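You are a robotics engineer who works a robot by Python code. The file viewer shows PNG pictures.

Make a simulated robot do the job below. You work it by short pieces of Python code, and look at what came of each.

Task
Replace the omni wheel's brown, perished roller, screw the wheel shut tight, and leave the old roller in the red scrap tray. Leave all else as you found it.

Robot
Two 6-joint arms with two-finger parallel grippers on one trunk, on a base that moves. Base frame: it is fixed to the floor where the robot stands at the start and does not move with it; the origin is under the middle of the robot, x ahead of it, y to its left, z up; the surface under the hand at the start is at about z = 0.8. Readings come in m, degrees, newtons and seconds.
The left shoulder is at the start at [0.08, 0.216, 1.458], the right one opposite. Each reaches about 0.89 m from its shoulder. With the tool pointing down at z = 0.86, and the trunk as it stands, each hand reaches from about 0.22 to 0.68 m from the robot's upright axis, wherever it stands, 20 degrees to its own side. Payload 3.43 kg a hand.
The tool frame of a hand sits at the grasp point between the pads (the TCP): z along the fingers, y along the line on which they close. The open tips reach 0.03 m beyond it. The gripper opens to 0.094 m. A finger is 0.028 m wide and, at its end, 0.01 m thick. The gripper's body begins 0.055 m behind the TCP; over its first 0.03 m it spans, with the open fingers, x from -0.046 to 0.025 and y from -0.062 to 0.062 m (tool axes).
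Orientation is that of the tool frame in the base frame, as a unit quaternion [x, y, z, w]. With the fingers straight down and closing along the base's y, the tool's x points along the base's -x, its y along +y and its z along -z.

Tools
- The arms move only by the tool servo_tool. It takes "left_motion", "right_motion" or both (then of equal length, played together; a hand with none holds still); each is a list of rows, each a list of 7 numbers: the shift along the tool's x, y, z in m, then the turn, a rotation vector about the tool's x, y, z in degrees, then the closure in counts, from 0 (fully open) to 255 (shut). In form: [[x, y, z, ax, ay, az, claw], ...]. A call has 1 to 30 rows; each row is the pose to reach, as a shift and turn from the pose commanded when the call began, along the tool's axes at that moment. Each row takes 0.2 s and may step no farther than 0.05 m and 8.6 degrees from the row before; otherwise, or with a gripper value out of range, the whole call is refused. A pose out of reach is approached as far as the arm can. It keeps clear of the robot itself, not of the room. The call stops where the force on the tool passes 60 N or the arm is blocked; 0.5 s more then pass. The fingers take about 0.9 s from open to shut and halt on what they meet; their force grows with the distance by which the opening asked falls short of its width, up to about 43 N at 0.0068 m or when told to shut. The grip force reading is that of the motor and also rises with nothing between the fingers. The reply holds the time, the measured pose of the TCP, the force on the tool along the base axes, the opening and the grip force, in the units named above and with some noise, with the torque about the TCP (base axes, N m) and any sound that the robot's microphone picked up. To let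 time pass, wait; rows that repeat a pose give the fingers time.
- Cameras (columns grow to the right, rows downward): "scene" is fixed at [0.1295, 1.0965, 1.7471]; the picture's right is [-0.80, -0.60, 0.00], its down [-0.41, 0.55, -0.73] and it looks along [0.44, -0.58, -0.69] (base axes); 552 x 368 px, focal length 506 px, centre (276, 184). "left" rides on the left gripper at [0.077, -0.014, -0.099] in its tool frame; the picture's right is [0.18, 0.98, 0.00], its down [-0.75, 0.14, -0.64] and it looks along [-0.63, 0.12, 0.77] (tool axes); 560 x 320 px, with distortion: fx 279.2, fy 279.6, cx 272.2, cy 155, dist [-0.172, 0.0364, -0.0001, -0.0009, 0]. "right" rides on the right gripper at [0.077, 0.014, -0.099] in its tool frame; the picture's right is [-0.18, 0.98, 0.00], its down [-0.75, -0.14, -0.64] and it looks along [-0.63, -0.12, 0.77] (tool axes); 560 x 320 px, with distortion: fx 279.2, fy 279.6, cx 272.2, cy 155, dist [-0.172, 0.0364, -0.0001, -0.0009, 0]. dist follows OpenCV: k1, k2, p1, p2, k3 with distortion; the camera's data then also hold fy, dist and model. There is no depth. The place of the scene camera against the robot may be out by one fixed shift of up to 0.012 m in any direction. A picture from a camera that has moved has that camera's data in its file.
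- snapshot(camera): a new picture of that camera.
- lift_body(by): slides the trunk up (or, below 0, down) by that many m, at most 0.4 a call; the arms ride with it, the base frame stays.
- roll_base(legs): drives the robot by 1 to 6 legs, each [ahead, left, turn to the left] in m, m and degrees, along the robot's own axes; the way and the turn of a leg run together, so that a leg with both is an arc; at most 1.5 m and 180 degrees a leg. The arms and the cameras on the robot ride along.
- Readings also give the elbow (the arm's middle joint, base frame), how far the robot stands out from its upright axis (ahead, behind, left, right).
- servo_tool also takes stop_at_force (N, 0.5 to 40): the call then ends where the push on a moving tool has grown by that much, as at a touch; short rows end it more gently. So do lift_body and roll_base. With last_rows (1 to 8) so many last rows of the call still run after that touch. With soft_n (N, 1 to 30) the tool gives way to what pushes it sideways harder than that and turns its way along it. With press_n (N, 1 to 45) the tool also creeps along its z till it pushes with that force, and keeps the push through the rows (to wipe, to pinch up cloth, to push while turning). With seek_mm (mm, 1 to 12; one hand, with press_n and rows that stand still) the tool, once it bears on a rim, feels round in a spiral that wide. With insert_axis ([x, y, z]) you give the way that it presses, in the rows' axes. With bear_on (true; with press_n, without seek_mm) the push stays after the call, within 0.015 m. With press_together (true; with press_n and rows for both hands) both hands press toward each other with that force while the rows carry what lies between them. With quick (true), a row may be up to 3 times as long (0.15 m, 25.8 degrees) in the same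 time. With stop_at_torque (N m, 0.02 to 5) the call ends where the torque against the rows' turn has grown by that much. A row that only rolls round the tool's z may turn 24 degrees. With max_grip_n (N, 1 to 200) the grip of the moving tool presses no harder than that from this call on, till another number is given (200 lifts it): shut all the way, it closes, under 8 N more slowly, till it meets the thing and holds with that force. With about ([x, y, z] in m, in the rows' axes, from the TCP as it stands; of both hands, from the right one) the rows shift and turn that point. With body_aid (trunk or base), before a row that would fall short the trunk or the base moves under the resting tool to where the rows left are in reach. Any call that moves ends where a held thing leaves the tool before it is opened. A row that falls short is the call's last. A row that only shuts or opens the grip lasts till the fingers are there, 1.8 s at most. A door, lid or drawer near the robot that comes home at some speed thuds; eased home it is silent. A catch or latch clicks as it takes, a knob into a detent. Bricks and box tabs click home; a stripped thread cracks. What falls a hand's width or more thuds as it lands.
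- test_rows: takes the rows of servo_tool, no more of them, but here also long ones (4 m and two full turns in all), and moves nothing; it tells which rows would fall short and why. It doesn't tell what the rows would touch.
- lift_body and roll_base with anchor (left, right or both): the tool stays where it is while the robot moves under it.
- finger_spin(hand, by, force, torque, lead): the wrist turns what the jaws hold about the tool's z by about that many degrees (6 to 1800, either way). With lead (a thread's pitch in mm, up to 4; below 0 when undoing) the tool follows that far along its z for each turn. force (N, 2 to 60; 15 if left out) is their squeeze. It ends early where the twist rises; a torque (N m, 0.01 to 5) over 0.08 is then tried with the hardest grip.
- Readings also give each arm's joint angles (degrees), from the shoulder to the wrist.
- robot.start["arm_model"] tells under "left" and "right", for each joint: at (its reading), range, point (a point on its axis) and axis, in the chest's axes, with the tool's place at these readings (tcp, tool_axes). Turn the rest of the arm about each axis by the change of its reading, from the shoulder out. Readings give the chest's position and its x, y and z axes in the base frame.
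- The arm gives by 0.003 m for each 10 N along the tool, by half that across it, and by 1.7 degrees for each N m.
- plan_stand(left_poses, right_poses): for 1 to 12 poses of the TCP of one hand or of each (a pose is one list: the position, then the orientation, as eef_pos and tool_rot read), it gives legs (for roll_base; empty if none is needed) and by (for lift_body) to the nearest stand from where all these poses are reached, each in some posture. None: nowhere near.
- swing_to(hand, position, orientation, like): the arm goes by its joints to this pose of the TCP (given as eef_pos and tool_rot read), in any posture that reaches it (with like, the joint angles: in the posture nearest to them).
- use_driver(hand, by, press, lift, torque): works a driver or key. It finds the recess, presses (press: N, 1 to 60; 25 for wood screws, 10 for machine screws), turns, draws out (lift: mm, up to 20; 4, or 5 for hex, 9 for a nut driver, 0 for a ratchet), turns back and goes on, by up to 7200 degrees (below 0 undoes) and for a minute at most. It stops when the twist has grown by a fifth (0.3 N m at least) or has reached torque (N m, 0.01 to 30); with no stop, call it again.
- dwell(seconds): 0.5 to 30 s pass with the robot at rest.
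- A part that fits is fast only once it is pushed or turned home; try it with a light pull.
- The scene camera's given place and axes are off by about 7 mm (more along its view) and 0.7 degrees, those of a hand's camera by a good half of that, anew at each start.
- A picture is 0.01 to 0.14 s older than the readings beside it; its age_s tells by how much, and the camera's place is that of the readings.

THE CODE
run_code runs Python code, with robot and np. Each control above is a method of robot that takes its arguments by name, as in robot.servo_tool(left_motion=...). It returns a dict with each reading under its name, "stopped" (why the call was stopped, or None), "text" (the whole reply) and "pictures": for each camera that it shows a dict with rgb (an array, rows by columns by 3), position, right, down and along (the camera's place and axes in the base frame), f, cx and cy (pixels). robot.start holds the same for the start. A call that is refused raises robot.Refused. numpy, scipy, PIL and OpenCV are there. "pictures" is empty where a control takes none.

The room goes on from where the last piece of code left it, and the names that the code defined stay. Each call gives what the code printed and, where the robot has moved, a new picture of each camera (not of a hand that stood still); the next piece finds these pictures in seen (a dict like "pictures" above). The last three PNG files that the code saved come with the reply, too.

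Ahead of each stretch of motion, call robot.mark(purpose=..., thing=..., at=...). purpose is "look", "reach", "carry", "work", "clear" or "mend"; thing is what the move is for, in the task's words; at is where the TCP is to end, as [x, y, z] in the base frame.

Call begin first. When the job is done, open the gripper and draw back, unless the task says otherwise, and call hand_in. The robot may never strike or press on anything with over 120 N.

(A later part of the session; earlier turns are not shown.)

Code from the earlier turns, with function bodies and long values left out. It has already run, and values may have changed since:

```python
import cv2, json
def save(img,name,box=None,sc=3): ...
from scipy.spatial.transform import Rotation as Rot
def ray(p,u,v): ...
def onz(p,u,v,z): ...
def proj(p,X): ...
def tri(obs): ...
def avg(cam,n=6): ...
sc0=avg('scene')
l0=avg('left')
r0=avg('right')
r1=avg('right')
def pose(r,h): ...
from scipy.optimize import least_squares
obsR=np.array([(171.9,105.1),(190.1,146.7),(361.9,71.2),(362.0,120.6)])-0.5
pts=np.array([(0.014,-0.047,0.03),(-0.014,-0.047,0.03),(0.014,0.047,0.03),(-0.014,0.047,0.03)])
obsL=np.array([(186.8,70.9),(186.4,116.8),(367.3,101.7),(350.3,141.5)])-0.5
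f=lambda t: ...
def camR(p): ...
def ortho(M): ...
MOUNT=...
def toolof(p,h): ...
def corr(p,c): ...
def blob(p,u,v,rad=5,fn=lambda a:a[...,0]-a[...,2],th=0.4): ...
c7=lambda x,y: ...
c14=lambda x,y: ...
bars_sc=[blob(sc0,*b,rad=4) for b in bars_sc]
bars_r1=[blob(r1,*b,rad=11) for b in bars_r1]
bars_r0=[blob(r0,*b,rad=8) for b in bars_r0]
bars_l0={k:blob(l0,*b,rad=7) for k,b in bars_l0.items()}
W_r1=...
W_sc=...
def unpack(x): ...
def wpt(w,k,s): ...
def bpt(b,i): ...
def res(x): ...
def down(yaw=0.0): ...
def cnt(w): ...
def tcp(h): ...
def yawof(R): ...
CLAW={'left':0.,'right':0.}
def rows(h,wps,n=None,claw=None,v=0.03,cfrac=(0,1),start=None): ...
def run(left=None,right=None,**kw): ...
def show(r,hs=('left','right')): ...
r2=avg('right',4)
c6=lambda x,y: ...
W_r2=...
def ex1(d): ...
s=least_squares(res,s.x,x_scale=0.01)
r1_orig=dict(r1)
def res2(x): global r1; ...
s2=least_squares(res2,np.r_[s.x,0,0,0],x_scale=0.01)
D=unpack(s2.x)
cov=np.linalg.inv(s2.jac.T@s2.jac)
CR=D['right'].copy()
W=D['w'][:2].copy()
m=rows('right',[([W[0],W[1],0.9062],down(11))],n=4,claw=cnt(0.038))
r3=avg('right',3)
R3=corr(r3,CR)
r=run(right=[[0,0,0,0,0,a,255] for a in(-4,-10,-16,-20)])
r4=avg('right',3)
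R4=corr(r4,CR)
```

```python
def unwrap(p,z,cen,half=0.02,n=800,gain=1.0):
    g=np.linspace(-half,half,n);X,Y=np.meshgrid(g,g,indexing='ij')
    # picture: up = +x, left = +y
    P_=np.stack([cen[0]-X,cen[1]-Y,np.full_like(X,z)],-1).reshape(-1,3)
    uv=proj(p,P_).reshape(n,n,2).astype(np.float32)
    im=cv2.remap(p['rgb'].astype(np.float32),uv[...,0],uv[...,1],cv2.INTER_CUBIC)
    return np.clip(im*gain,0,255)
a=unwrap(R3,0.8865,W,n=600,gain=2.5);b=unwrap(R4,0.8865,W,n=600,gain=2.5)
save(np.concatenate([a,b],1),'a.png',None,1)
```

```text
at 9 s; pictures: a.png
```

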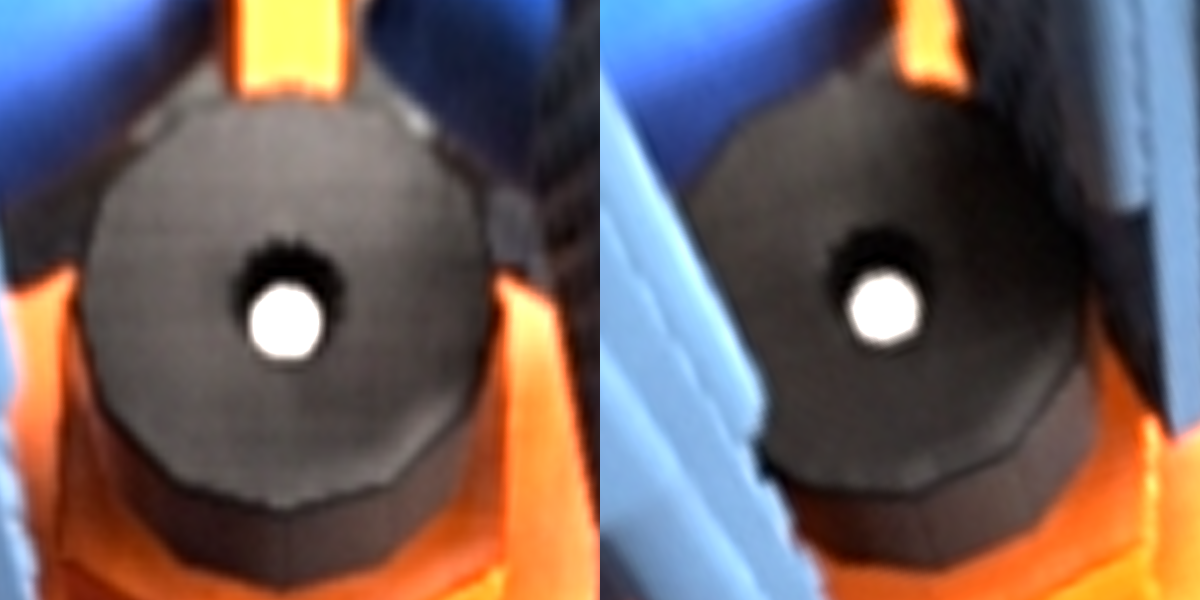

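```python
r=robot.finger_spin(hand='right',by=-720,force=25,torque=0.8,lead=-1.0)
print(r['text'])
show(r,['right'])
r5=avg('right',3);R5=corr(r5,CR)
save(r5['rgb'],'a.png',(140,0,400,190),5)
```

```text
time: 68.3
left_eef_pos: [0.6191, 0.932, 1.0126]
left_tool_rot: [-0.001, 1.0, 0.001, 0.0]
left_force: [0.3, 0.8, -0.9]
left_mean force: [0.24, -0.09, 0.05]
left_torque: [0.01, 0.0, 0.02]
left_opening: 0.0941
left_grip_force: 0.1
left_joint angles: [38.0, 14.7, 0.0, 100.6, 0.0, -115.1, -38.0]
left_elbow: [0.3801, 0.7434, 1.1146]
right_eef_pos: [0.7069, 0.5102, 0.9077]
right_tool_rot: [-0.267, 0.964, 0.003, 0.009]
right_force: [-0.2, 0.0, -0.9]
right_mean force: [-0.27, -0.06, 0.23]
right_torque: [0.01, -0.02, 0.03]
right_opening: 0.041
right_grip_force: 0.1
right_joint angles: [-32.6, 24.7, 0.0, 66.2, 0.1, -89.9, 1.7]
right_elbow: [0.4334, 0.335, 1.1448]
trunk travel left (down, up): [-0.789, 0.051]
robot x, y, heading: [0.1995, 0.4515, 0.1]
stands out: [0.558, 0.392, 0.543, 0.372]
chest position: [0.2006, 0.4508, 1.4568]
chest axes: [[1.0, 0.0024, -0.0002], [-0.0024, 1.0, -0.0001], [0.0002, 0.0001, 1.0]]
fingers rolled: -720.0
strokes: 6
t 68.3 stopped None {'left_mean force': [0.24, -0.09, 0.05], 'right_mean force': [-0.27, -0.06, 0.23]}
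right pos [0.7085 0.51   0.9067] read [0.7069, 0.5102, 0.9077] yaw 31.0 z [ 0.0144  0.0119 -0.9998] F [-0.2, 0.0, -0.9] T [0.01, -0.02, 0.03] open 0.041 grip 0.1 q [-32.6, 24.7, 0.0, 66.2, 0.1, -89.9, 1.7]
at 68 s; pictures: scene, right, a.png
```

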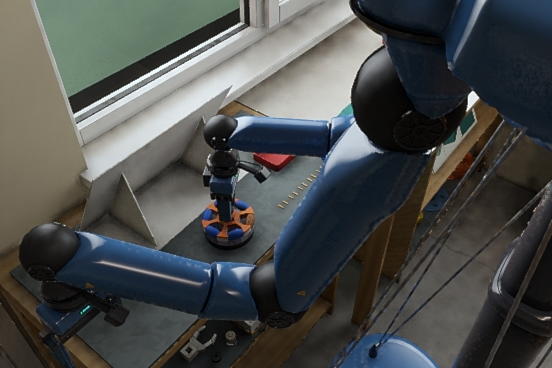

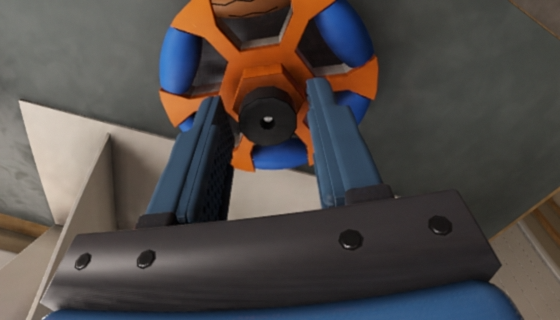

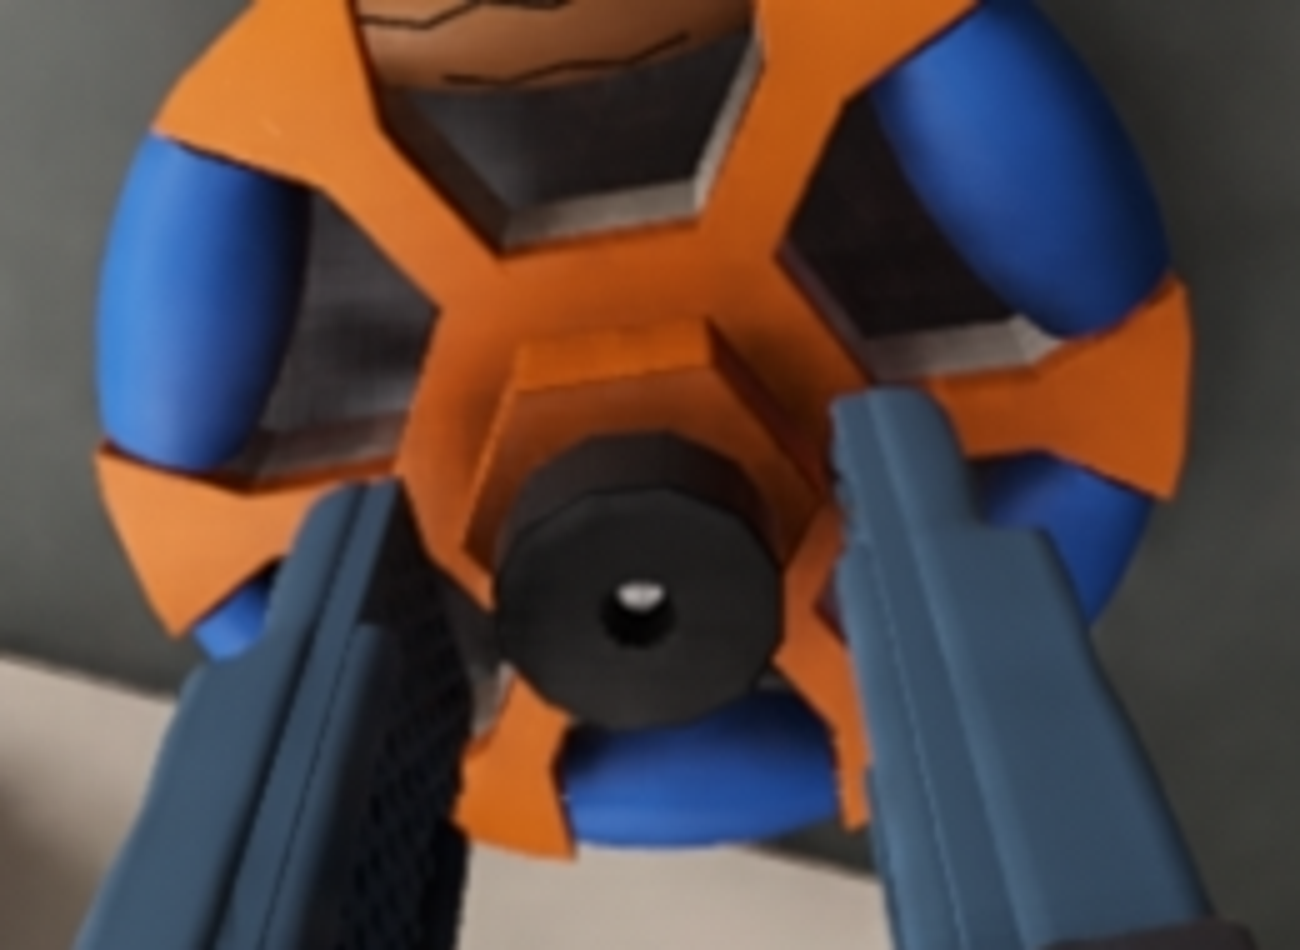

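```python
import time;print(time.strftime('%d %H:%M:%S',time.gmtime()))
r=robot.finger_spin(hand='right',by=-1800,force=20,lead=-1.0)
print(r['text'])
show(r,['right'])
r6=avg('right',3);R6=corr(r6,CR)
save(r6['rgb'],'a.png',(140,0,400,190),5)
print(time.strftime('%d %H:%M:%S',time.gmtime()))
```

```text
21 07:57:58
time: 128.3
left_eef_pos: [0.6191, 0.932, 1.0126]
left_tool_rot: [-0.001, 1.0, 0.001, 0.0]
left_force: [0.1, 0.2, 0.4]
left_torque: [-0.02, 0.03, 0.0]
left_opening: 0.0941
left_grip_force: 0.1
left_joint angles: [38.0, 14.7, 0.0, 100.6, 0.0, -115.1, -38.0]
left_elbow: [0.3801, 0.7434, 1.1146]
right_eef_pos: [0.7061, 0.5102, 0.9159]
right_tool_rot: [1.0, 0.011, -0.001, -0.006]
right_force: [-0.1, 0.1, -0.3]
right_torque: [0.02, 0.01, -0.03]
right_opening: 0.0261
right_grip_force: 21.1
right_joint angles: [-32.4, 24.9, 0.0, 67.4, 0.6, -92.0, -148.7]
right_elbow: [0.4386, 0.3361, 1.1425]
trunk travel left (down, up): [-0.789, 0.051]
robot x, y, heading: [0.1995, 0.4515, 0.1]
stands out: [0.611, 0.392, 0.543, 0.372]
chest position: [0.2006, 0.4508, 1.4568]
chest axes: [[1.0, 0.0024, -0.0002], [-0.0024, 1.0, -0.0001], [0.0002, 0.0001, 1.0]]
fingers rolled: -870.0
strokes: 6
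stopped: it has come off its thread and is still held
t 128.3 stopped it has come off its thread and is still held {}
right pos [0.7061 0.5132 0.9165] read [0.7061, 0.5102, 0.9159] yaw -178.7 z [-0.0016  0.011  -0.9999] F [-0.1, 0.1, -0.3] T [0.02, 0.01, -0.03] open 0.0261 grip 21.1 q [-32.4, 24.9, 0.0, 67.4, 0.6, -92.0, -148.7]
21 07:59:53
at 128 s; pictures: scene, right, a.png
```

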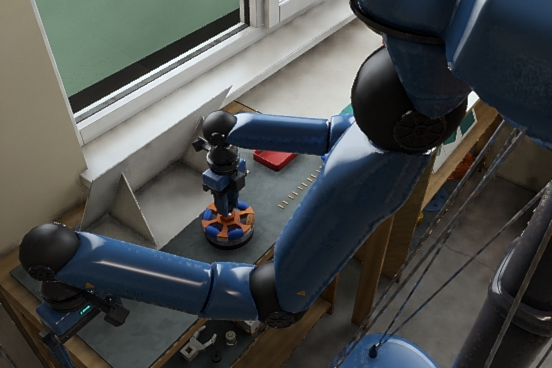

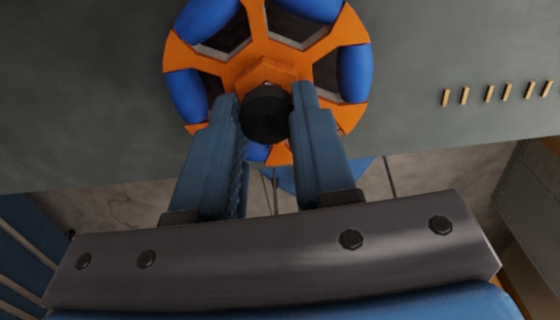

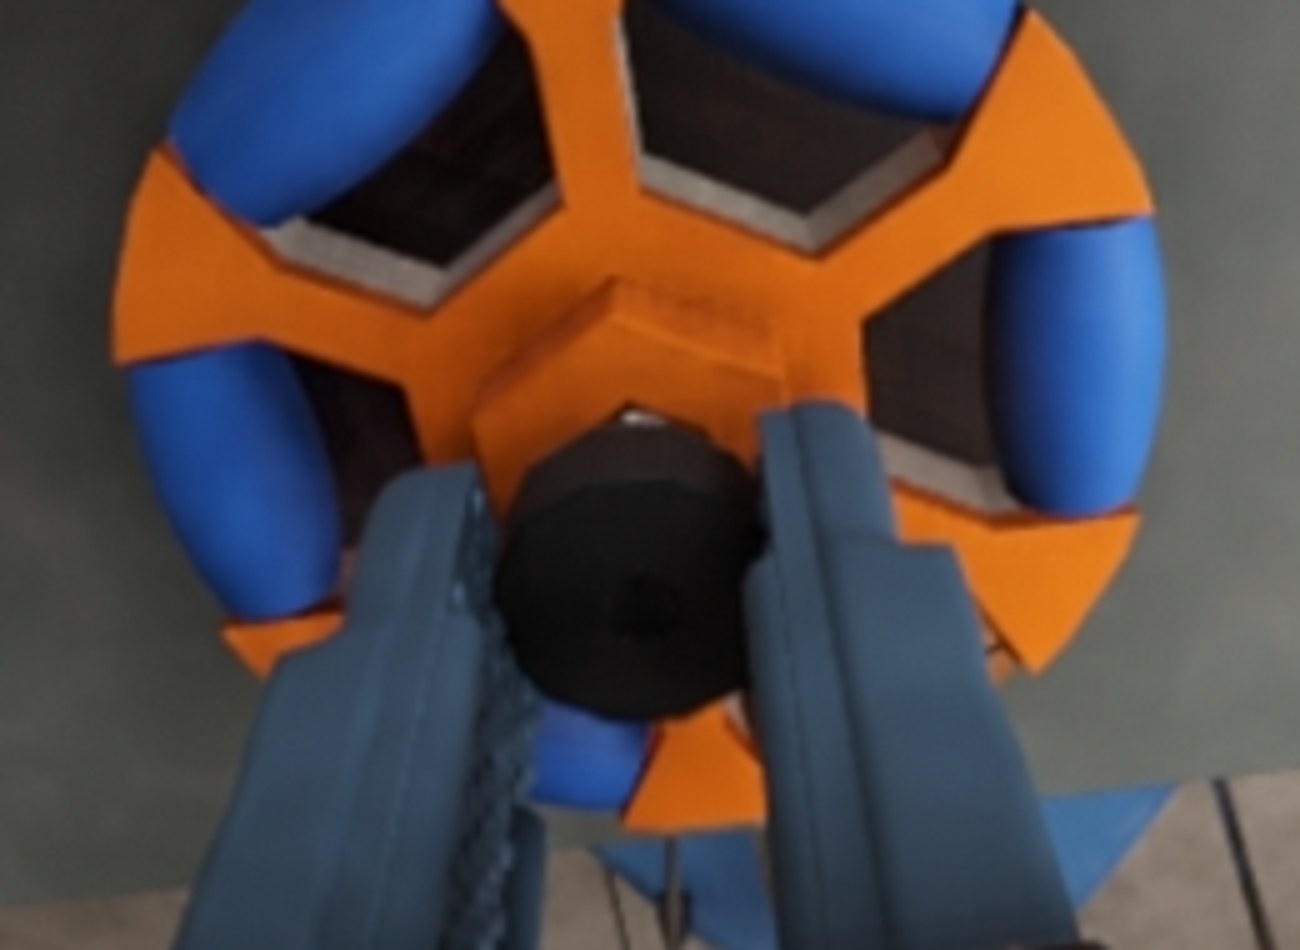

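```python
MOUNT['right']=(np.array([0.077,0.014,-0.099]),MOUNT['right'][1]);MOUNT['left']=(np.array([0.077,-0.014,-0.099]),MOUNT['left'][1])
c5=lambda x,y:(140+x/5-.5,y/5-.5)
VIEWS=[ # pic, hand, spoke corners, bars, nut top, sigma of pose
 dict(p=r0,h='right',W={},B=dict(enumerate(bars_r0)),s=0.0007),
 dict(p=l0,h='left',W={},B=bars_l0,s=0.0007),
 dict(p=r1_orig,h='right',W=W_r1,B=dict(enumerate(bars_r1)),top=c7(652,671),s=0.002),
 dict(p=r2,h='right',W=W_r2,B={},top=c6(611,621),s=0.0007),
 dict(p=r3,h='right',W={(2,1):c6(1157,137),(2,-1):c6(1256,411),(4,-1):c6(28,125),(5,-1):c6(8,745),(1,1):c6(1167,760)},B={},top=c6(587,738),s=0.0007),
 dict(p=r4,h='right',W={(4,1):c5(150,143),(5,-1):c5(93,466),(5,1):c5(177,657),(0,1):c5(578,877),(2,-1):c5(1178,517),(2,1):c5(1183,288)},B={},s=0.0007),
 dict(p=r5,h='right',W={(4,1):c5(150,131),(5,-1):c5(94,453),(5,1):c5(175,640),(0,1):c5(578,858),(1,-1):c5(848,830),(2,-1):c5(1173,502),(2,1):c5(1180,277)},B={},s=0.0007),
 dict(p=r6,h='right',W={(3,-1):c5(620,828),(1,-1):c5(155,147),(1,1):c5(115,365),(2,-1):c5(220,627),(5,1):c5(1030,5),(5,-1):c5(1155,212),(4,1):c5(1140,513),(4,-1):c5(1037,676)},B={i:blob(r6,*b,rad=11) for i,b in enumerate([(445,97),(465,96),(489,93),(507,93),(530,90),(547,89)])},s=0.0007),
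]
FING=[(r1_orig,'right',0.094,pts,obsR),(l0,'left',0.094,pts,obsL),
      (r2,'right',0.0463,np.array([(0.014,-0.0463/2,0.03),(0.014,0.0463/2,0.03)]),np.array([c6(275,580),c6(858,472)]))]
def res3(x):
    d=unpack(x);o=[];C=corr(sc0,d['sc'])
    top=np.array([d['w'][0],d['w'][1],d['w'][6]])
    for k,uv in W_sc.items():o+=list((proj(C,wpt(d['w'],*k))[0]-uv)/0.5)
    o+=list((proj(C,top)[0]-c14(451,300))/0.4)
    for i,uv in enumerate(bars_sc):o+=list((proj(C,bpt(d['bar'],i))[0]-uv)/0.4)
    for j,V in enumerate(VIEWS):
        e=x[32+6*j:38+6*j];Q=corr(corr(V['p'],d[V['h']]),e)
        for k,uv in V['W'].items():o+=list((proj(Q,wpt(d['w'],*k))[0]-uv)/0.6)
        for i,uv in V['B'].items():o+=list((proj(Q,bpt(d['bar'],i))[0]-uv)/1.0)
        if 'top' in V:o+=list((proj(Q,top)[0]-V['top'])/0.5)
        o+=list(e[:3]/V['s'])+list(e[3:]/0.002)
    for p,h,op,tp,ob in FING:
        tp=tp+np.array([0,1,0])*np.sign(tp[:,1:2])*d['gap']
        P_,R_=toolof(p,h);o+=list(((proj(corr(p,d[h]),P_+tp@R_.T)-ob)/0.6).ravel())
    o+=list(d['sc']/np.array([.007,.007,.012,.012,.012,.012]))
    for h in('left','right'):o+=list(d[h]/np.array([.003,.003,.006,.006,.006,.006]))
    o+=[d['gap']/0.001]
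    return np.array(o)
def fit(xb):
    s=least_squares(res3,np.r_[xb[:32],np.zeros(6*len(VIEWS))],x_scale=0.01);D=unpack(s.x)
    print(D,np.sqrt(np.mean(s.fun**2)));print(unpack(np.sqrt(np.diag(np.linalg.inv(s.jac.T@s.jac)))));print(s.x[32:].reshape(-1,6))
    return s,D
s3,D=fit(s2.x)
for p in(r3,r4,r5,r6):print(toolof(p,'right')[0])
```

```text
{'sc': array([ 0.0051, -0.0003,  0.005 , -0.0075,  0.0013, -0.0033]), 'right': array([ 0.0022, -0.0002,  0.0072,  0.0034,  0.0009,  0.0055]), 'left': array([-0.0012,  0.002 , -0.0009, -0.0022, -0.0049,  0.0012]), 'w': array([ 0.7073,  0.5115,  0.859 , -0.0122,  0.0621,  0.2166,  0.8859]), 'bar': array([ 0.6549,  0.3709,  0.8113,  0.0421,  0.0181, -0.0005]), 'gap': np.float64(0.0009091994630092477)} 0.5635335143838822
{'sc': array([0.0052, 0.0054, 0.0055, 0.0042, 0.0041, 0.0039]), 'right': array([0.0003, 0.0004, 0.0007, 0.0027, 0.002 , 0.0017]), 'left': array([0.0006, 0.0007, 0.0008, 0.0044, 0.0036, 0.0027]), 'w': array([0.0004, 0.0004, 0.0008, 0.0022, 0.0003, 0.001 , 0.0008]), 'bar': array([0.0006, 0.0007, 0.001 , 0.0002, 0.0004, 0.0002]), 'gap': np.float64(0.00023467840983281842)}
[[-0.0002  0.0001  0.0002 -0.0004 -0.0009  0.0002]
 [-0.0001 -0.     -0.0001  0.0001 -0.0006 -0.    ]
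 [-0.0009  0.0002  0.0005 -0.0003  0.0002 -0.0002]
 [ 0.0007 -0.0001 -0.0001  0.0005  0.0015 -0.0004]
 [-0.      0.0001 -0.0001 -0.0003  0.0001 -0.001 ]
 [-0.0001  0.0001 -0.      0.0003 -0.0011  0.0035]
 [ 0.0001  0.0008 -0.0002 -0.0004  0.0002  0.0001]
 [ 0.0003 -0.0002  0.0009 -0.0001  0.0001 -0.0006]]
[0.7074 0.5118 0.9053]
[0.7072 0.5119 0.9058]
[0.707  0.5115 0.9067]
[0.7066 0.5112 0.9165]
at 128 s; pictures: none, as the robot has not moved
```

```python
CR=D['right'].copy();CL=D['left'].copy();CS=D['sc'].copy();W=D['w'][:2].copy();WY=np.degrees(D['w'][3])
CLAW['right']=255
NUT=np.array([0.735,0.385])
P0,R0=tcp('right')
mr=rows('right',[(P0+[0,0,0.012],R0),(P0+[0,0,0.028],down(172)),([0.722,0.44,0.945],down(110)),([NUT[0],NUT[1],0.90],down(50)),([NUT[0],NUT[1],0.853],down(30))],v=0.045)
ml=rows('left',[([0.70,0.68,0.945],down(WY))],n=len(mr),claw=cnt(0.06))
print(len(mr),len(ml),robot.test_rows(right_motion=mr,left_motion=ml)['text'])
print(np.round(np.array(mr),3))
```

```text
24 24 every row is in reach
[[ -0.     -0.     -0.015  -0.021   0.003   0.208 255.   ]
 [ -0.     -0.     -0.024  -0.358   0.063   4.077 255.   ]
 [ -0.     -0.     -0.028  -0.625   0.134   9.957 255.   ]
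 [  0.      0.001  -0.028  -0.623   0.178  15.459 255.   ]
 [  0.001   0.005  -0.028  -0.618   0.22   21.551 255.   ]
 [  0.002   0.011  -0.028  -0.608   0.26   28.159 255.   ]
 [  0.004   0.02   -0.029  -0.595   0.297  35.209 255.   ]
 [  0.006   0.031  -0.029  -0.579   0.332  42.627 255.   ]
 [  0.008   0.043  -0.029  -0.559   0.365  50.34  255.   ]
 [  0.01    0.055  -0.029  -0.537   0.399  58.274 255.   ]
 [  0.013   0.066  -0.029  -0.514   0.436  66.353 255.   ]
 [  0.014   0.075  -0.029  -0.491   0.477  74.503 255.   ]
 [  0.016   0.084  -0.027  -0.465   0.52   82.652 255.   ]
 [  0.018   0.094  -0.024  -0.434   0.561  90.729 255.   ]
 [  0.02    0.104  -0.019  -0.401   0.602  98.658 255.   ]
 [  0.022   0.112  -0.012  -0.366   0.641 106.368 255.   ]
 [  0.024   0.119  -0.005  -0.33    0.678 113.784 255.   ]
 [  0.025   0.124   0.003  -0.294   0.713 120.833 255.   ]
 [  0.025   0.127   0.01   -0.26    0.746 127.443 255.   ]
 [  0.025   0.127   0.018  -0.227   0.776 133.538 255.   ]
 [  0.025   0.127   0.029  -0.194   0.803 139.047 255.   ]
 [  0.025   0.127   0.041  -0.162   0.826 143.896 255.   ]
 [  0.026   0.127   0.053  -0.134   0.846 148.011 255.   ]
 [  0.026   0.128   0.062  -0.111   0.861 151.32  255.   ]]
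at 128 s; pictures: scene
```

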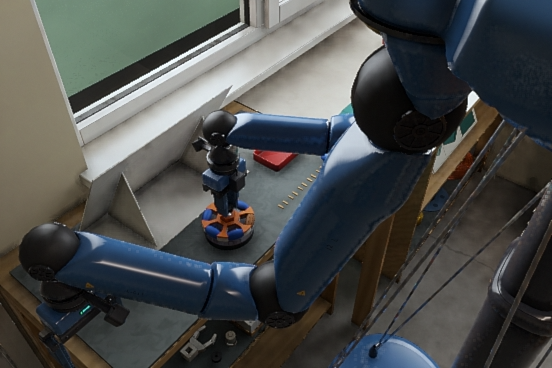

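```python
mr=[[0,0,-0.005,0,0,0,255]]+mr
ml=rows('left',[([0.70,0.68,0.945],down(WY))],n=len(mr),claw=cnt(0.06))
robot.mark(purpose="carry",thing="omni wheel's thumb nut",at=[0.735,0.385,0.84])
r=run(right=mr,left=ml)
r7=avg('right',2);l7=avg('left',3)
r=run(right=[[0,0,z,0,0,0,255] for z in(0.004,0.007,0.009,0.011,0.0125,0.014,0.0155,0.017,0.0185,0.02)],stop_at_force=3)
save(l7['rgb'],'a.png',(0,0,280,200),4)
```

```text
t 134.1 stopped None {}
left pos [0.7001 0.6796 0.9443] read [0.7, 0.6782, 0.9441] yaw -0.6 z [-0.0023  0.0044 -1.    ] F [0.6, -0.3, 0.5] T [-0.01, 0.04, 0.01] open 0.0641 grip 0.1 q [1.3, 10.8, 0.0, 93.4, -0.3, -104.2, -2.2]
right pos [0.7347 0.384  0.8511] read [0.7345, 0.3843, 0.8517] yaw 30.2 z [ 0.0039  0.0012 -1.    ] F [-0.3, 0.5, -1.4] T [-0.01, 0.01, -0.01] open 0.0259 grip 42.1 q [-18.0, 21.3, 0.0, 61.5, 0.0, -82.6, -12.1]
t 135.6 stopped stopped in row 5 (right hand): the force on the tool changed by as much as was asked; the commanded pose now lies on the row's line, as far along as the tool got {}
right pos [0.7344 0.3855 0.8436] read [0.7346, 0.3844, 0.8428] yaw 30.3 z [ 0.0018  0.0016 -1.    ] F [0.3, 0.1, 1.6] T [0.03, -0.04, 0.01] open 0.0259 grip 41.5 q [-18.0, 21.8, 0.0, 59.2, 0.0, -80.7, -12.1]
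at 136 s; pictures: scene, right, left, a.png
```

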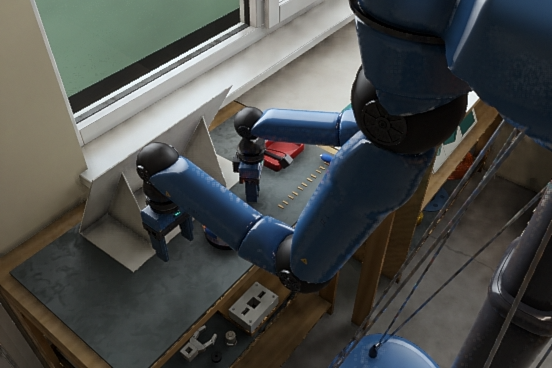

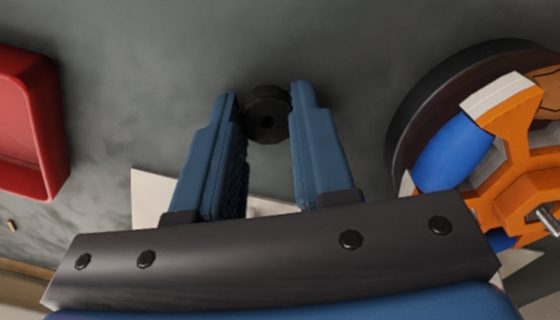

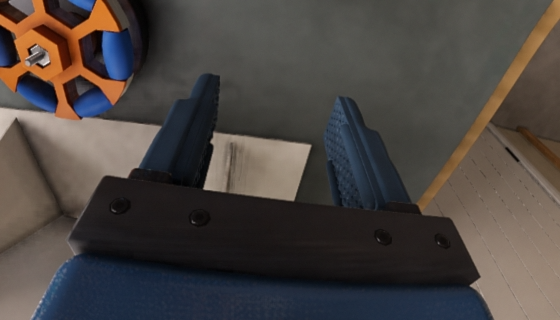

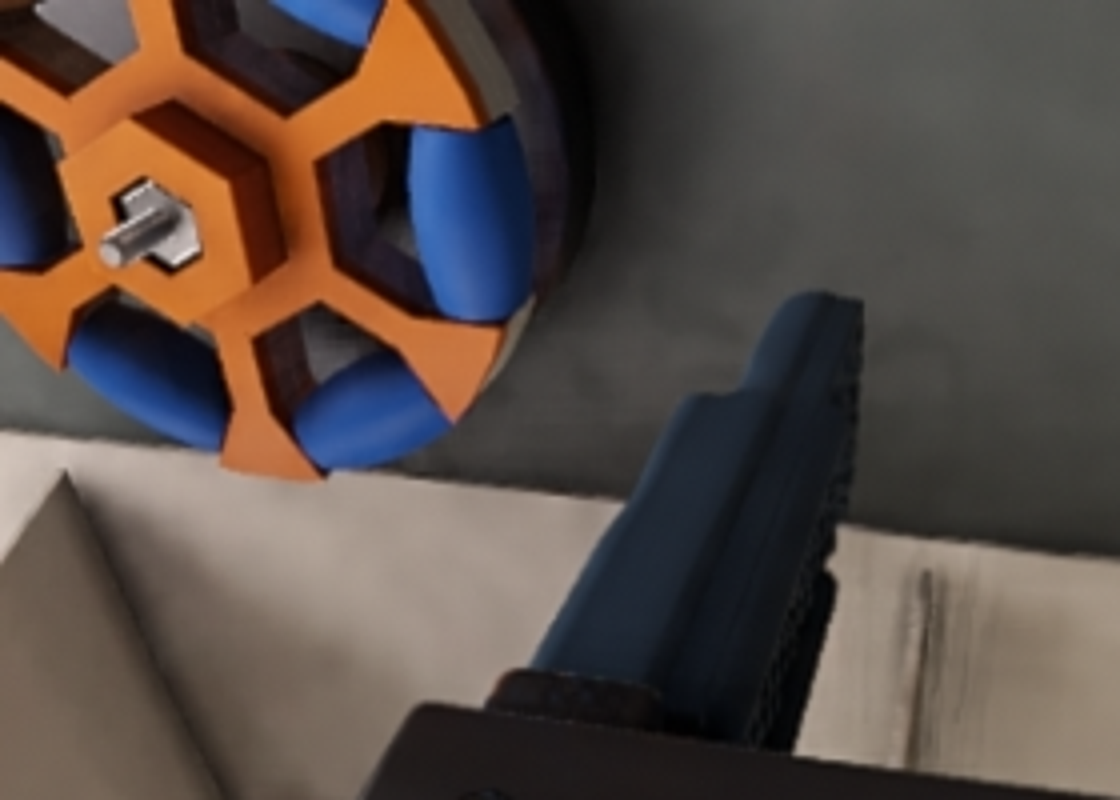

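```python
r8=avg('right',4);l8=avg('left',4)
NUTPOSE=tcp('right');print(NUTPOSE)
save(r8['rgb'],'a.png',(380,30,560,260),5)
save(l8['rgb'],'b.png',(0,0,150,130),8)
save(r8['rgb'].clip(0,127)*2,'c.png',(210,65,330,165),8)
```

```text
(array([0.7344, 0.3855, 0.8436]), array([[-0.8637, -0.5041,  0.0018],
       [-0.5041,  0.8637,  0.0016],
       [-0.0024,  0.0004, -1.    ]]))
at 136 s; pictures: a.png, b.png, c.png
```

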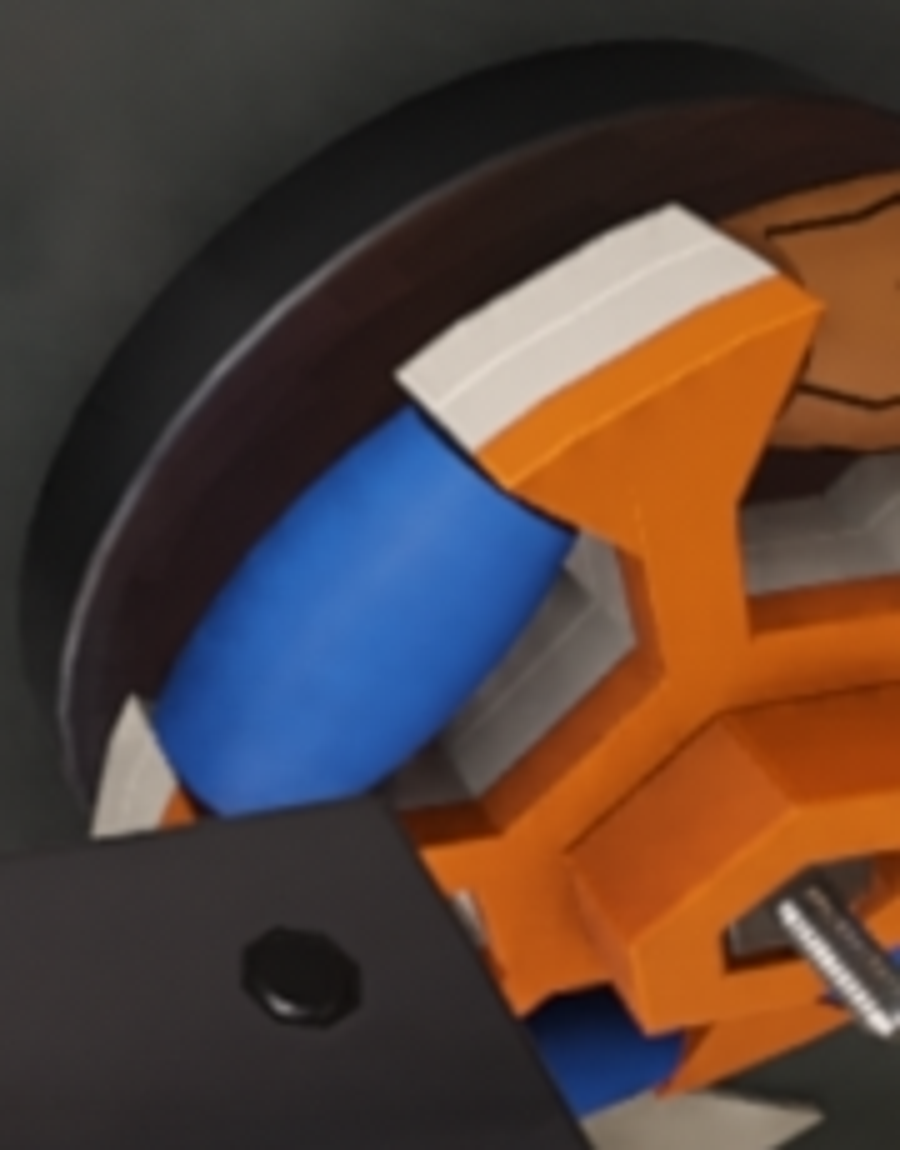

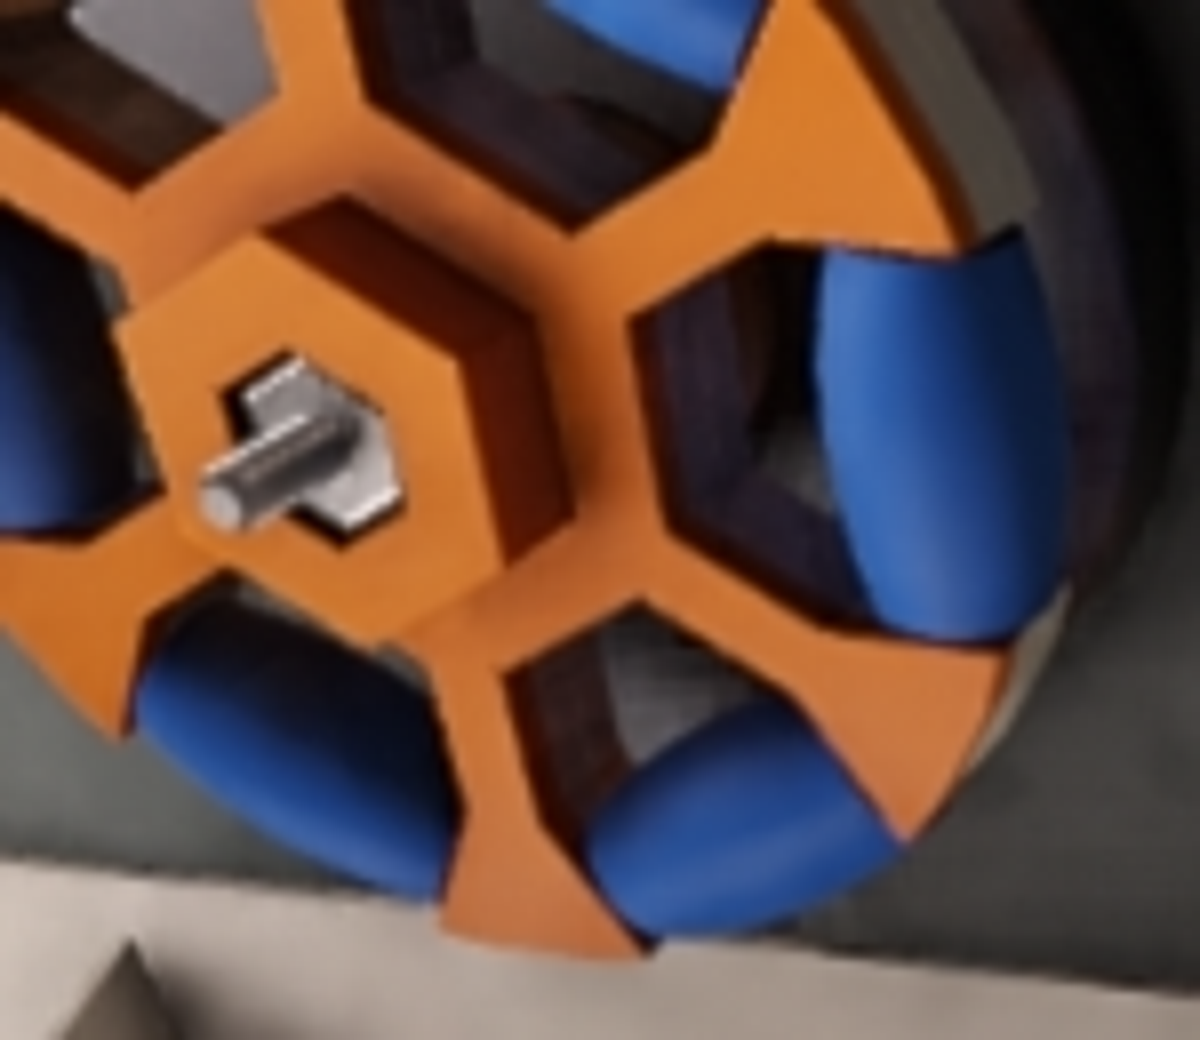

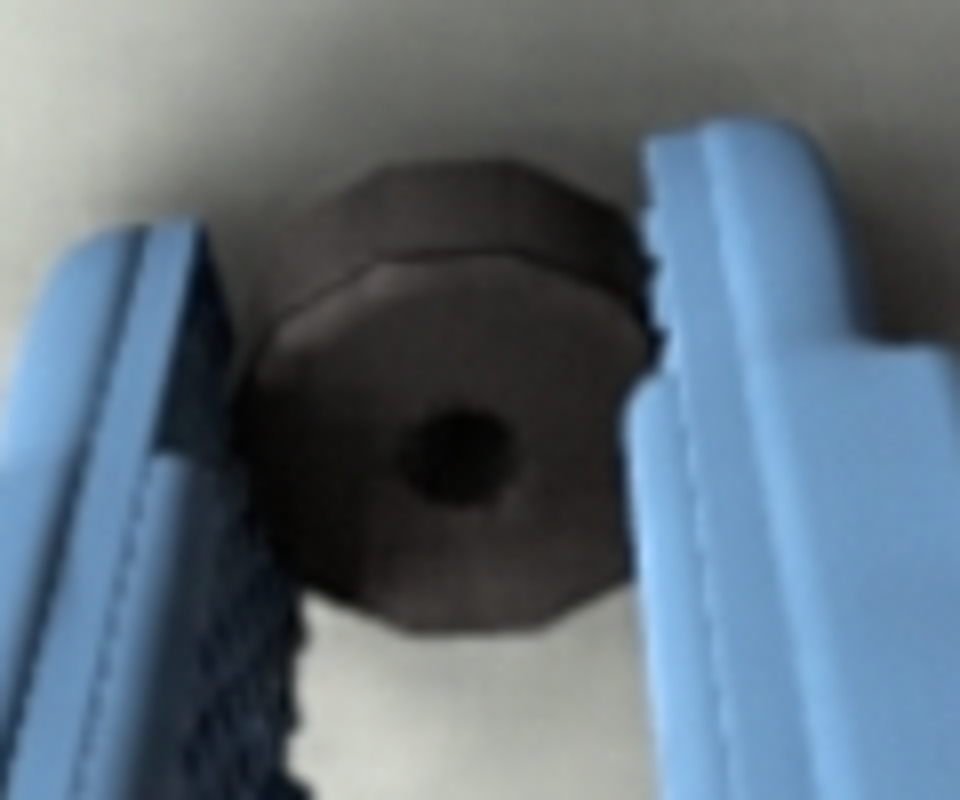

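```python
c8=lambda x,y:(x/8-.5,y/8-.5);c5b=lambda x,y:(380+x/5-.5,30+y/5-.5)
VIEWS.append(dict(p=l8,h='left',W={(0,-1):c8(438,932),(0,1):c8(648,962),(1,-1):c8(908,843),(1,1):c8(1003,655),(2,-1):c8(957,252),(5,1):c8(118,740)},B={},s=0.0007))
VIEWS.append(dict(p=r8,h='right',W={(4,-1):c5b(824,305),(4,1):c5b(507,488)},B={},s=0.0007))
s3,D=fit(s3.x)
CR=D['right'].copy();CL=D['left'].copy();CS=D['sc'].copy();W=D['w'][:2].copy();WY=np.degrees(D['w'][3]);ZP=D['w'][2]
def VC(j): return corr(corr(VIEWS[j]['p'],D[VIEWS[j]['h']]),s3.x[32+6*j:38+6*j])
L8=VC(8);R8=VC(9)
def zon(p,uv,xy):
    o,d=ray(p,*uv);t=((np.array(xy)-o[:2])@d[:2])/(d[:2]@d[:2]);X=o+t*d;return X[2],np.linalg.norm(X[:2]-xy)
print('stud top',zon(L8,c8(222,505),W),'post top',zon(L8,c8(322,437),W))
hub=[(252,232),(458,358),(503,570),(112,322),(368,645)]
for z in(0.869,0.871,0.873):
    X=np.array([onz(L8,*c8(*q),z) for q in hub]);print(z,np.linalg.norm(X[:,:2]-W,axis=1),np.degrees(np.arctan2(X[:,1]-W[1],X[:,0]-W[0])))
for k,qs in{(4,-1):[(778,272),(735,232),(675,203)],(4,1):[(476,457),(438,413),(395,375)]}.items():
    print([zon(R8,c5b(*q),wpt(D['w'],*k)[:2]) for q in qs])
save(unwrap(VC(2),ZP,W,half=0.07,n=1120),'a.png',None,1)
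```

```text
{'sc': array([ 0.005 , -0.0004,  0.0061, -0.0077,  0.0012, -0.0037]), 'right': array([ 0.0021, -0.0002,  0.0074,  0.004 ,  0.0017,  0.0053]), 'left': array([-0.0011,  0.002 , -0.0006, -0.0023, -0.0056,  0.0006]), 'w': array([ 0.7072,  0.5116,  0.859 , -0.0117,  0.062 ,  0.2154,  0.8859]), 'bar': array([ 0.6548,  0.3711,  0.8113,  0.042 ,  0.0181, -0.0004]), 'gap': np.float64(0.0008475338783811071)} 0.5691076079007177
{'sc': array([0.0052, 0.0054, 0.0049, 0.0042, 0.0041, 0.0039]), 'right': array([0.0003, 0.0004, 0.0007, 0.0026, 0.0019, 0.0016]), 'left': array([0.0005, 0.0007, 0.0008, 0.0041, 0.0029, 0.0024]), 'w': array([0.0004, 0.0003, 0.0007, 0.002 , 0.0002, 0.0009, 0.0007]), 'bar': array([0.0006, 0.0007, 0.0009, 0.0002, 0.0004, 0.0002]), 'gap': np.float64(0.00021974039787476838)}
[[-0.0002  0.0002  0.0002 -0.0005 -0.0009  0.0003]
 [-0.     -0.0001 -0.      0.0002 -0.0002  0.    ]
 [-0.0008  0.0001  0.0005 -0.0002  0.     -0.0003]
 [ 0.0008 -0.0003 -0.0001  0.0006  0.0017 -0.0004]
 [ 0.0001  0.     -0.0001 -0.0002  0.0003 -0.0011]
 [ 0.0001  0.     -0.      0.0003 -0.001   0.0037]
 [ 0.0002  0.0007 -0.0002 -0.0003  0.0004  0.0002]
 [ 0.0003 -0.      0.0011 -0.0003 -0.     -0.0009]
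 [-0.0002  0.0003  0.0001 -0.0004 -0.0006 -0.0003]
 [-0.0006  0.0002 -0.0001 -0.0001 -0.0002 -0.0001]]
stud top (np.float64(0.8830851051263493), np.float64(4.972591756664084e-05)) post top (np.float64(0.8690075616849169), np.float64(0.0004942287693416916))
0.869 [0.0187 0.0183 0.0188 0.0207 0.0204] [-175.8638  119.3296   53.8944 -117.3129   -5.4107]
0.871 [0.0194 0.02   0.0195 0.0194 0.0192] [ 178.8056  119.2189   59.1317 -122.13     -0.4822]
0.873 [0.0203 0.0218 0.0204 0.0183 0.0181] [ 173.8736  119.1262   63.9569 -127.5855    5.0892]
[(np.float64(0.85411580089889), np.float64(4.942616819979248e-06)), (np.float64(0.8486375142723948), np.float64(0.0007222107867168071)), (np.float64(0.8420827701558046), np.float64(0.000142695393630597))]
[(np.float64(0.8547447001949384), np.float64(0.0001962106817800127)), (np.float64(0.8486752847423698), np.float64(0.0004286437390034816)), (np.float64(0.8422472787948607), np.float64(9.491971509484445e-05))]
at 136 s; pictures: a.png
```

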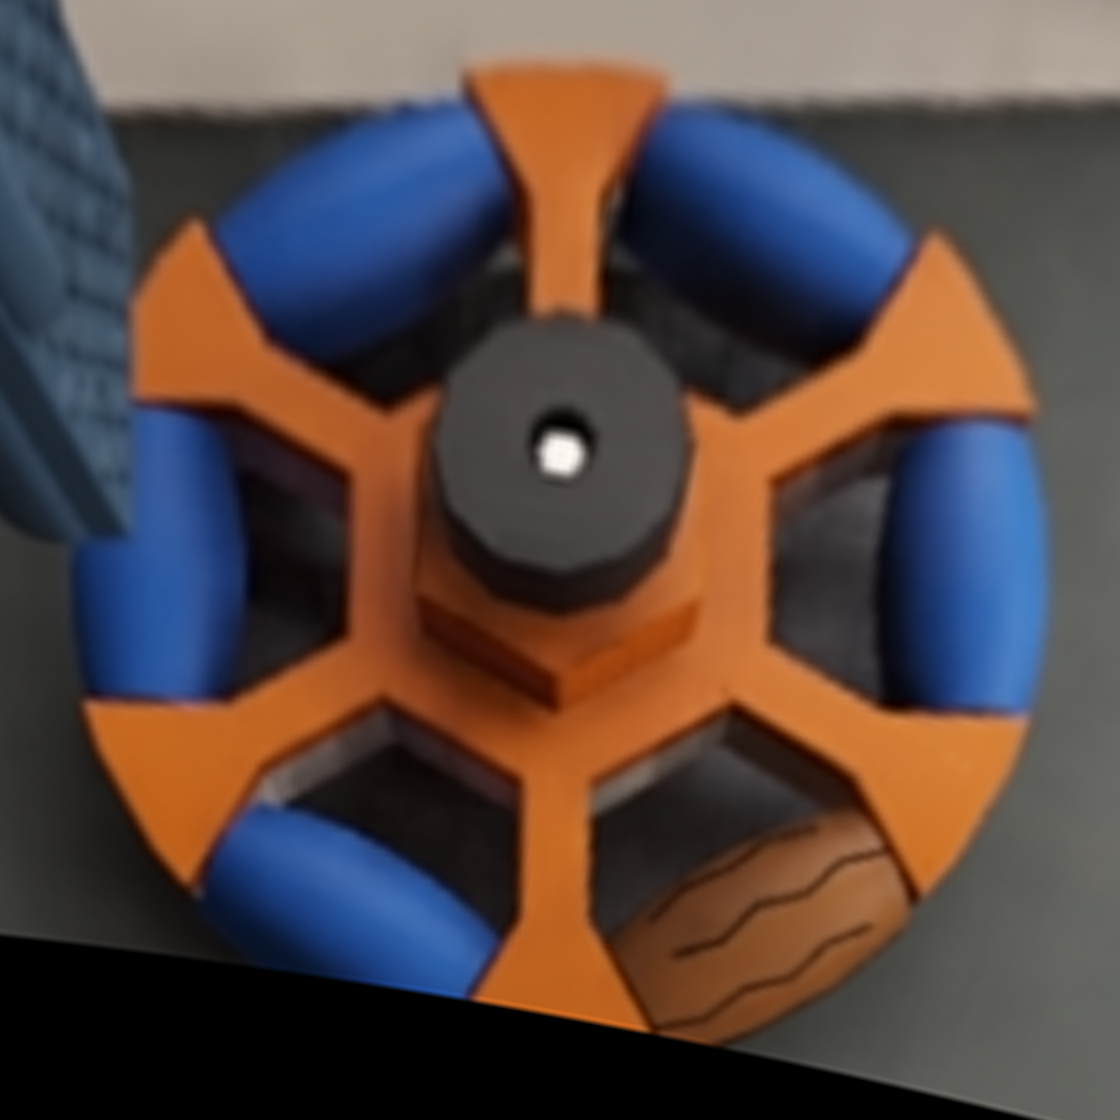

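```python
def lean(yaw,th):
    # wrist leans away from the camera's side
    return down(yaw)@Rot.from_euler('y',th,degrees=True).as_matrix()
TH=38
RY=WY-60
print(lean(RY,TH))
P0,R0=tcp('right')
CLAW['right']=cnt(0.039)
mr=rows('right',[(P0+[0,0,0.012],R0),(P0+[-0.003,-0.003,0.035],lean(22,2)),([0.68,0.35,0.905],lean(RY,TH))],v=0.045,claw=cnt(0.03),cfrac=(0.4,0.9))
mr=[[0,0,0,0,0,0,int(cnt(0.039))]]+mr
ml=rows('left',[([0.705,0.57,0.94],down(WY)),([W[0],W[1],0.918],down(WY))],n=len(mr)-5,claw=cnt(0.05))
ml=[[0,0,0,0,0,0,int(CLAW['left'])]]*5+ml
print(len(mr),len(ml),robot.test_rows(right_motion=mr,left_motion=ml)['text'])
```

```text
[[-0.386   0.8718 -0.3016]
 [ 0.687   0.4898  0.5367]
 [ 0.6157  0.     -0.788 ]]
17 17 every row is in reach
at 136 s; pictures: scene
```

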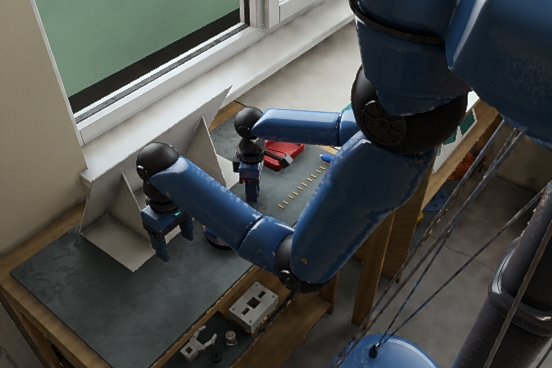

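```python
robot.mark(purpose="clear",thing="omni wheel's thumb nut",at=[0.68,0.35,0.905])
r=run(right=mr[:1])
r9=avg('right',3)
robot.mark(purpose="reach",thing="omni wheel's cover",at=[float(W[0]),float(W[1]),0.8915])
r=run(right=mr[1:],left=ml[1:])
l10=avg('left',4);r10=avg('right',2)
save(r9['rgb'].clip(0,127)*2,'a.png',(210,65,330,165),8)
save(l10['rgb'],'b.png',(160,0,400,180),5)
L10=corr(l10,CL);print((proj(L10,[W[0],W[1],0.883])-[159.5,-.5])*5)
for k in[(0,-1),(0,1),(2,-1),(2,1),(4,-1),(4,1)]:print(k,(proj(L10,wpt(D['w'],*k))-[159.5,-.5])*5)
```

```text
t 136.3 stopped None {'left_mean force': [-0.08, -0.15, -0.08], 'right_mean force': [0.03, -0.02, 0.48]}
right pos [0.7343 0.3852 0.8431] read [0.7345, 0.3842, 0.8424] yaw 30.3 z [ 0.0015  0.0014 -1.    ] F [0.7, 0.1, -0.1] T [0.01, 0.0, 0.02] open 0.0387 grip 0.1 q [-18.0, 21.8, 0.0, 59.1, 0.0, -80.6, -12.1]
t 140.2 stopped None {}
left pos [0.7076 0.5125 0.9192] read [0.7076, 0.512, 0.9192] yaw -0.5 z [ 0.0048  0.0004 -1.    ] F [-0.5, 0.1, 0.1] T [0.0, 0.02, 0.01] open 0.0509 grip 0.0 q [-20.3, 15.8, 0.0, 81.8, -0.1, -97.3, 19.6]
right pos [0.6807 0.3493 0.9042] read [0.6809, 0.3487, 0.9041] yaw -60.9 z [-0.3051  0.5373 -0.7862] F [-0.1, 0.9, -0.7] T [-0.01, 0.01, 0.0] open 0.0298 grip 0.0 q [-0.2, 18.1, 0.0, 67.8, 33.8, -104.2, 64.5]
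[[570.1343 508.2363]]
(0, -1) [[408.2234 764.4405]]
(0, 1) [[581.4835 789.5152]]
(2, -1) [[1064.5306  366.9755]]
(2, 1) [[1031.6574  163.7705]]
(4, -1) [[222.9175   2.2973]]
(4, 1) [[ 98.0853 189.6857]]
at 140 s; pictures: scene, right, left, a.png, b.png
```

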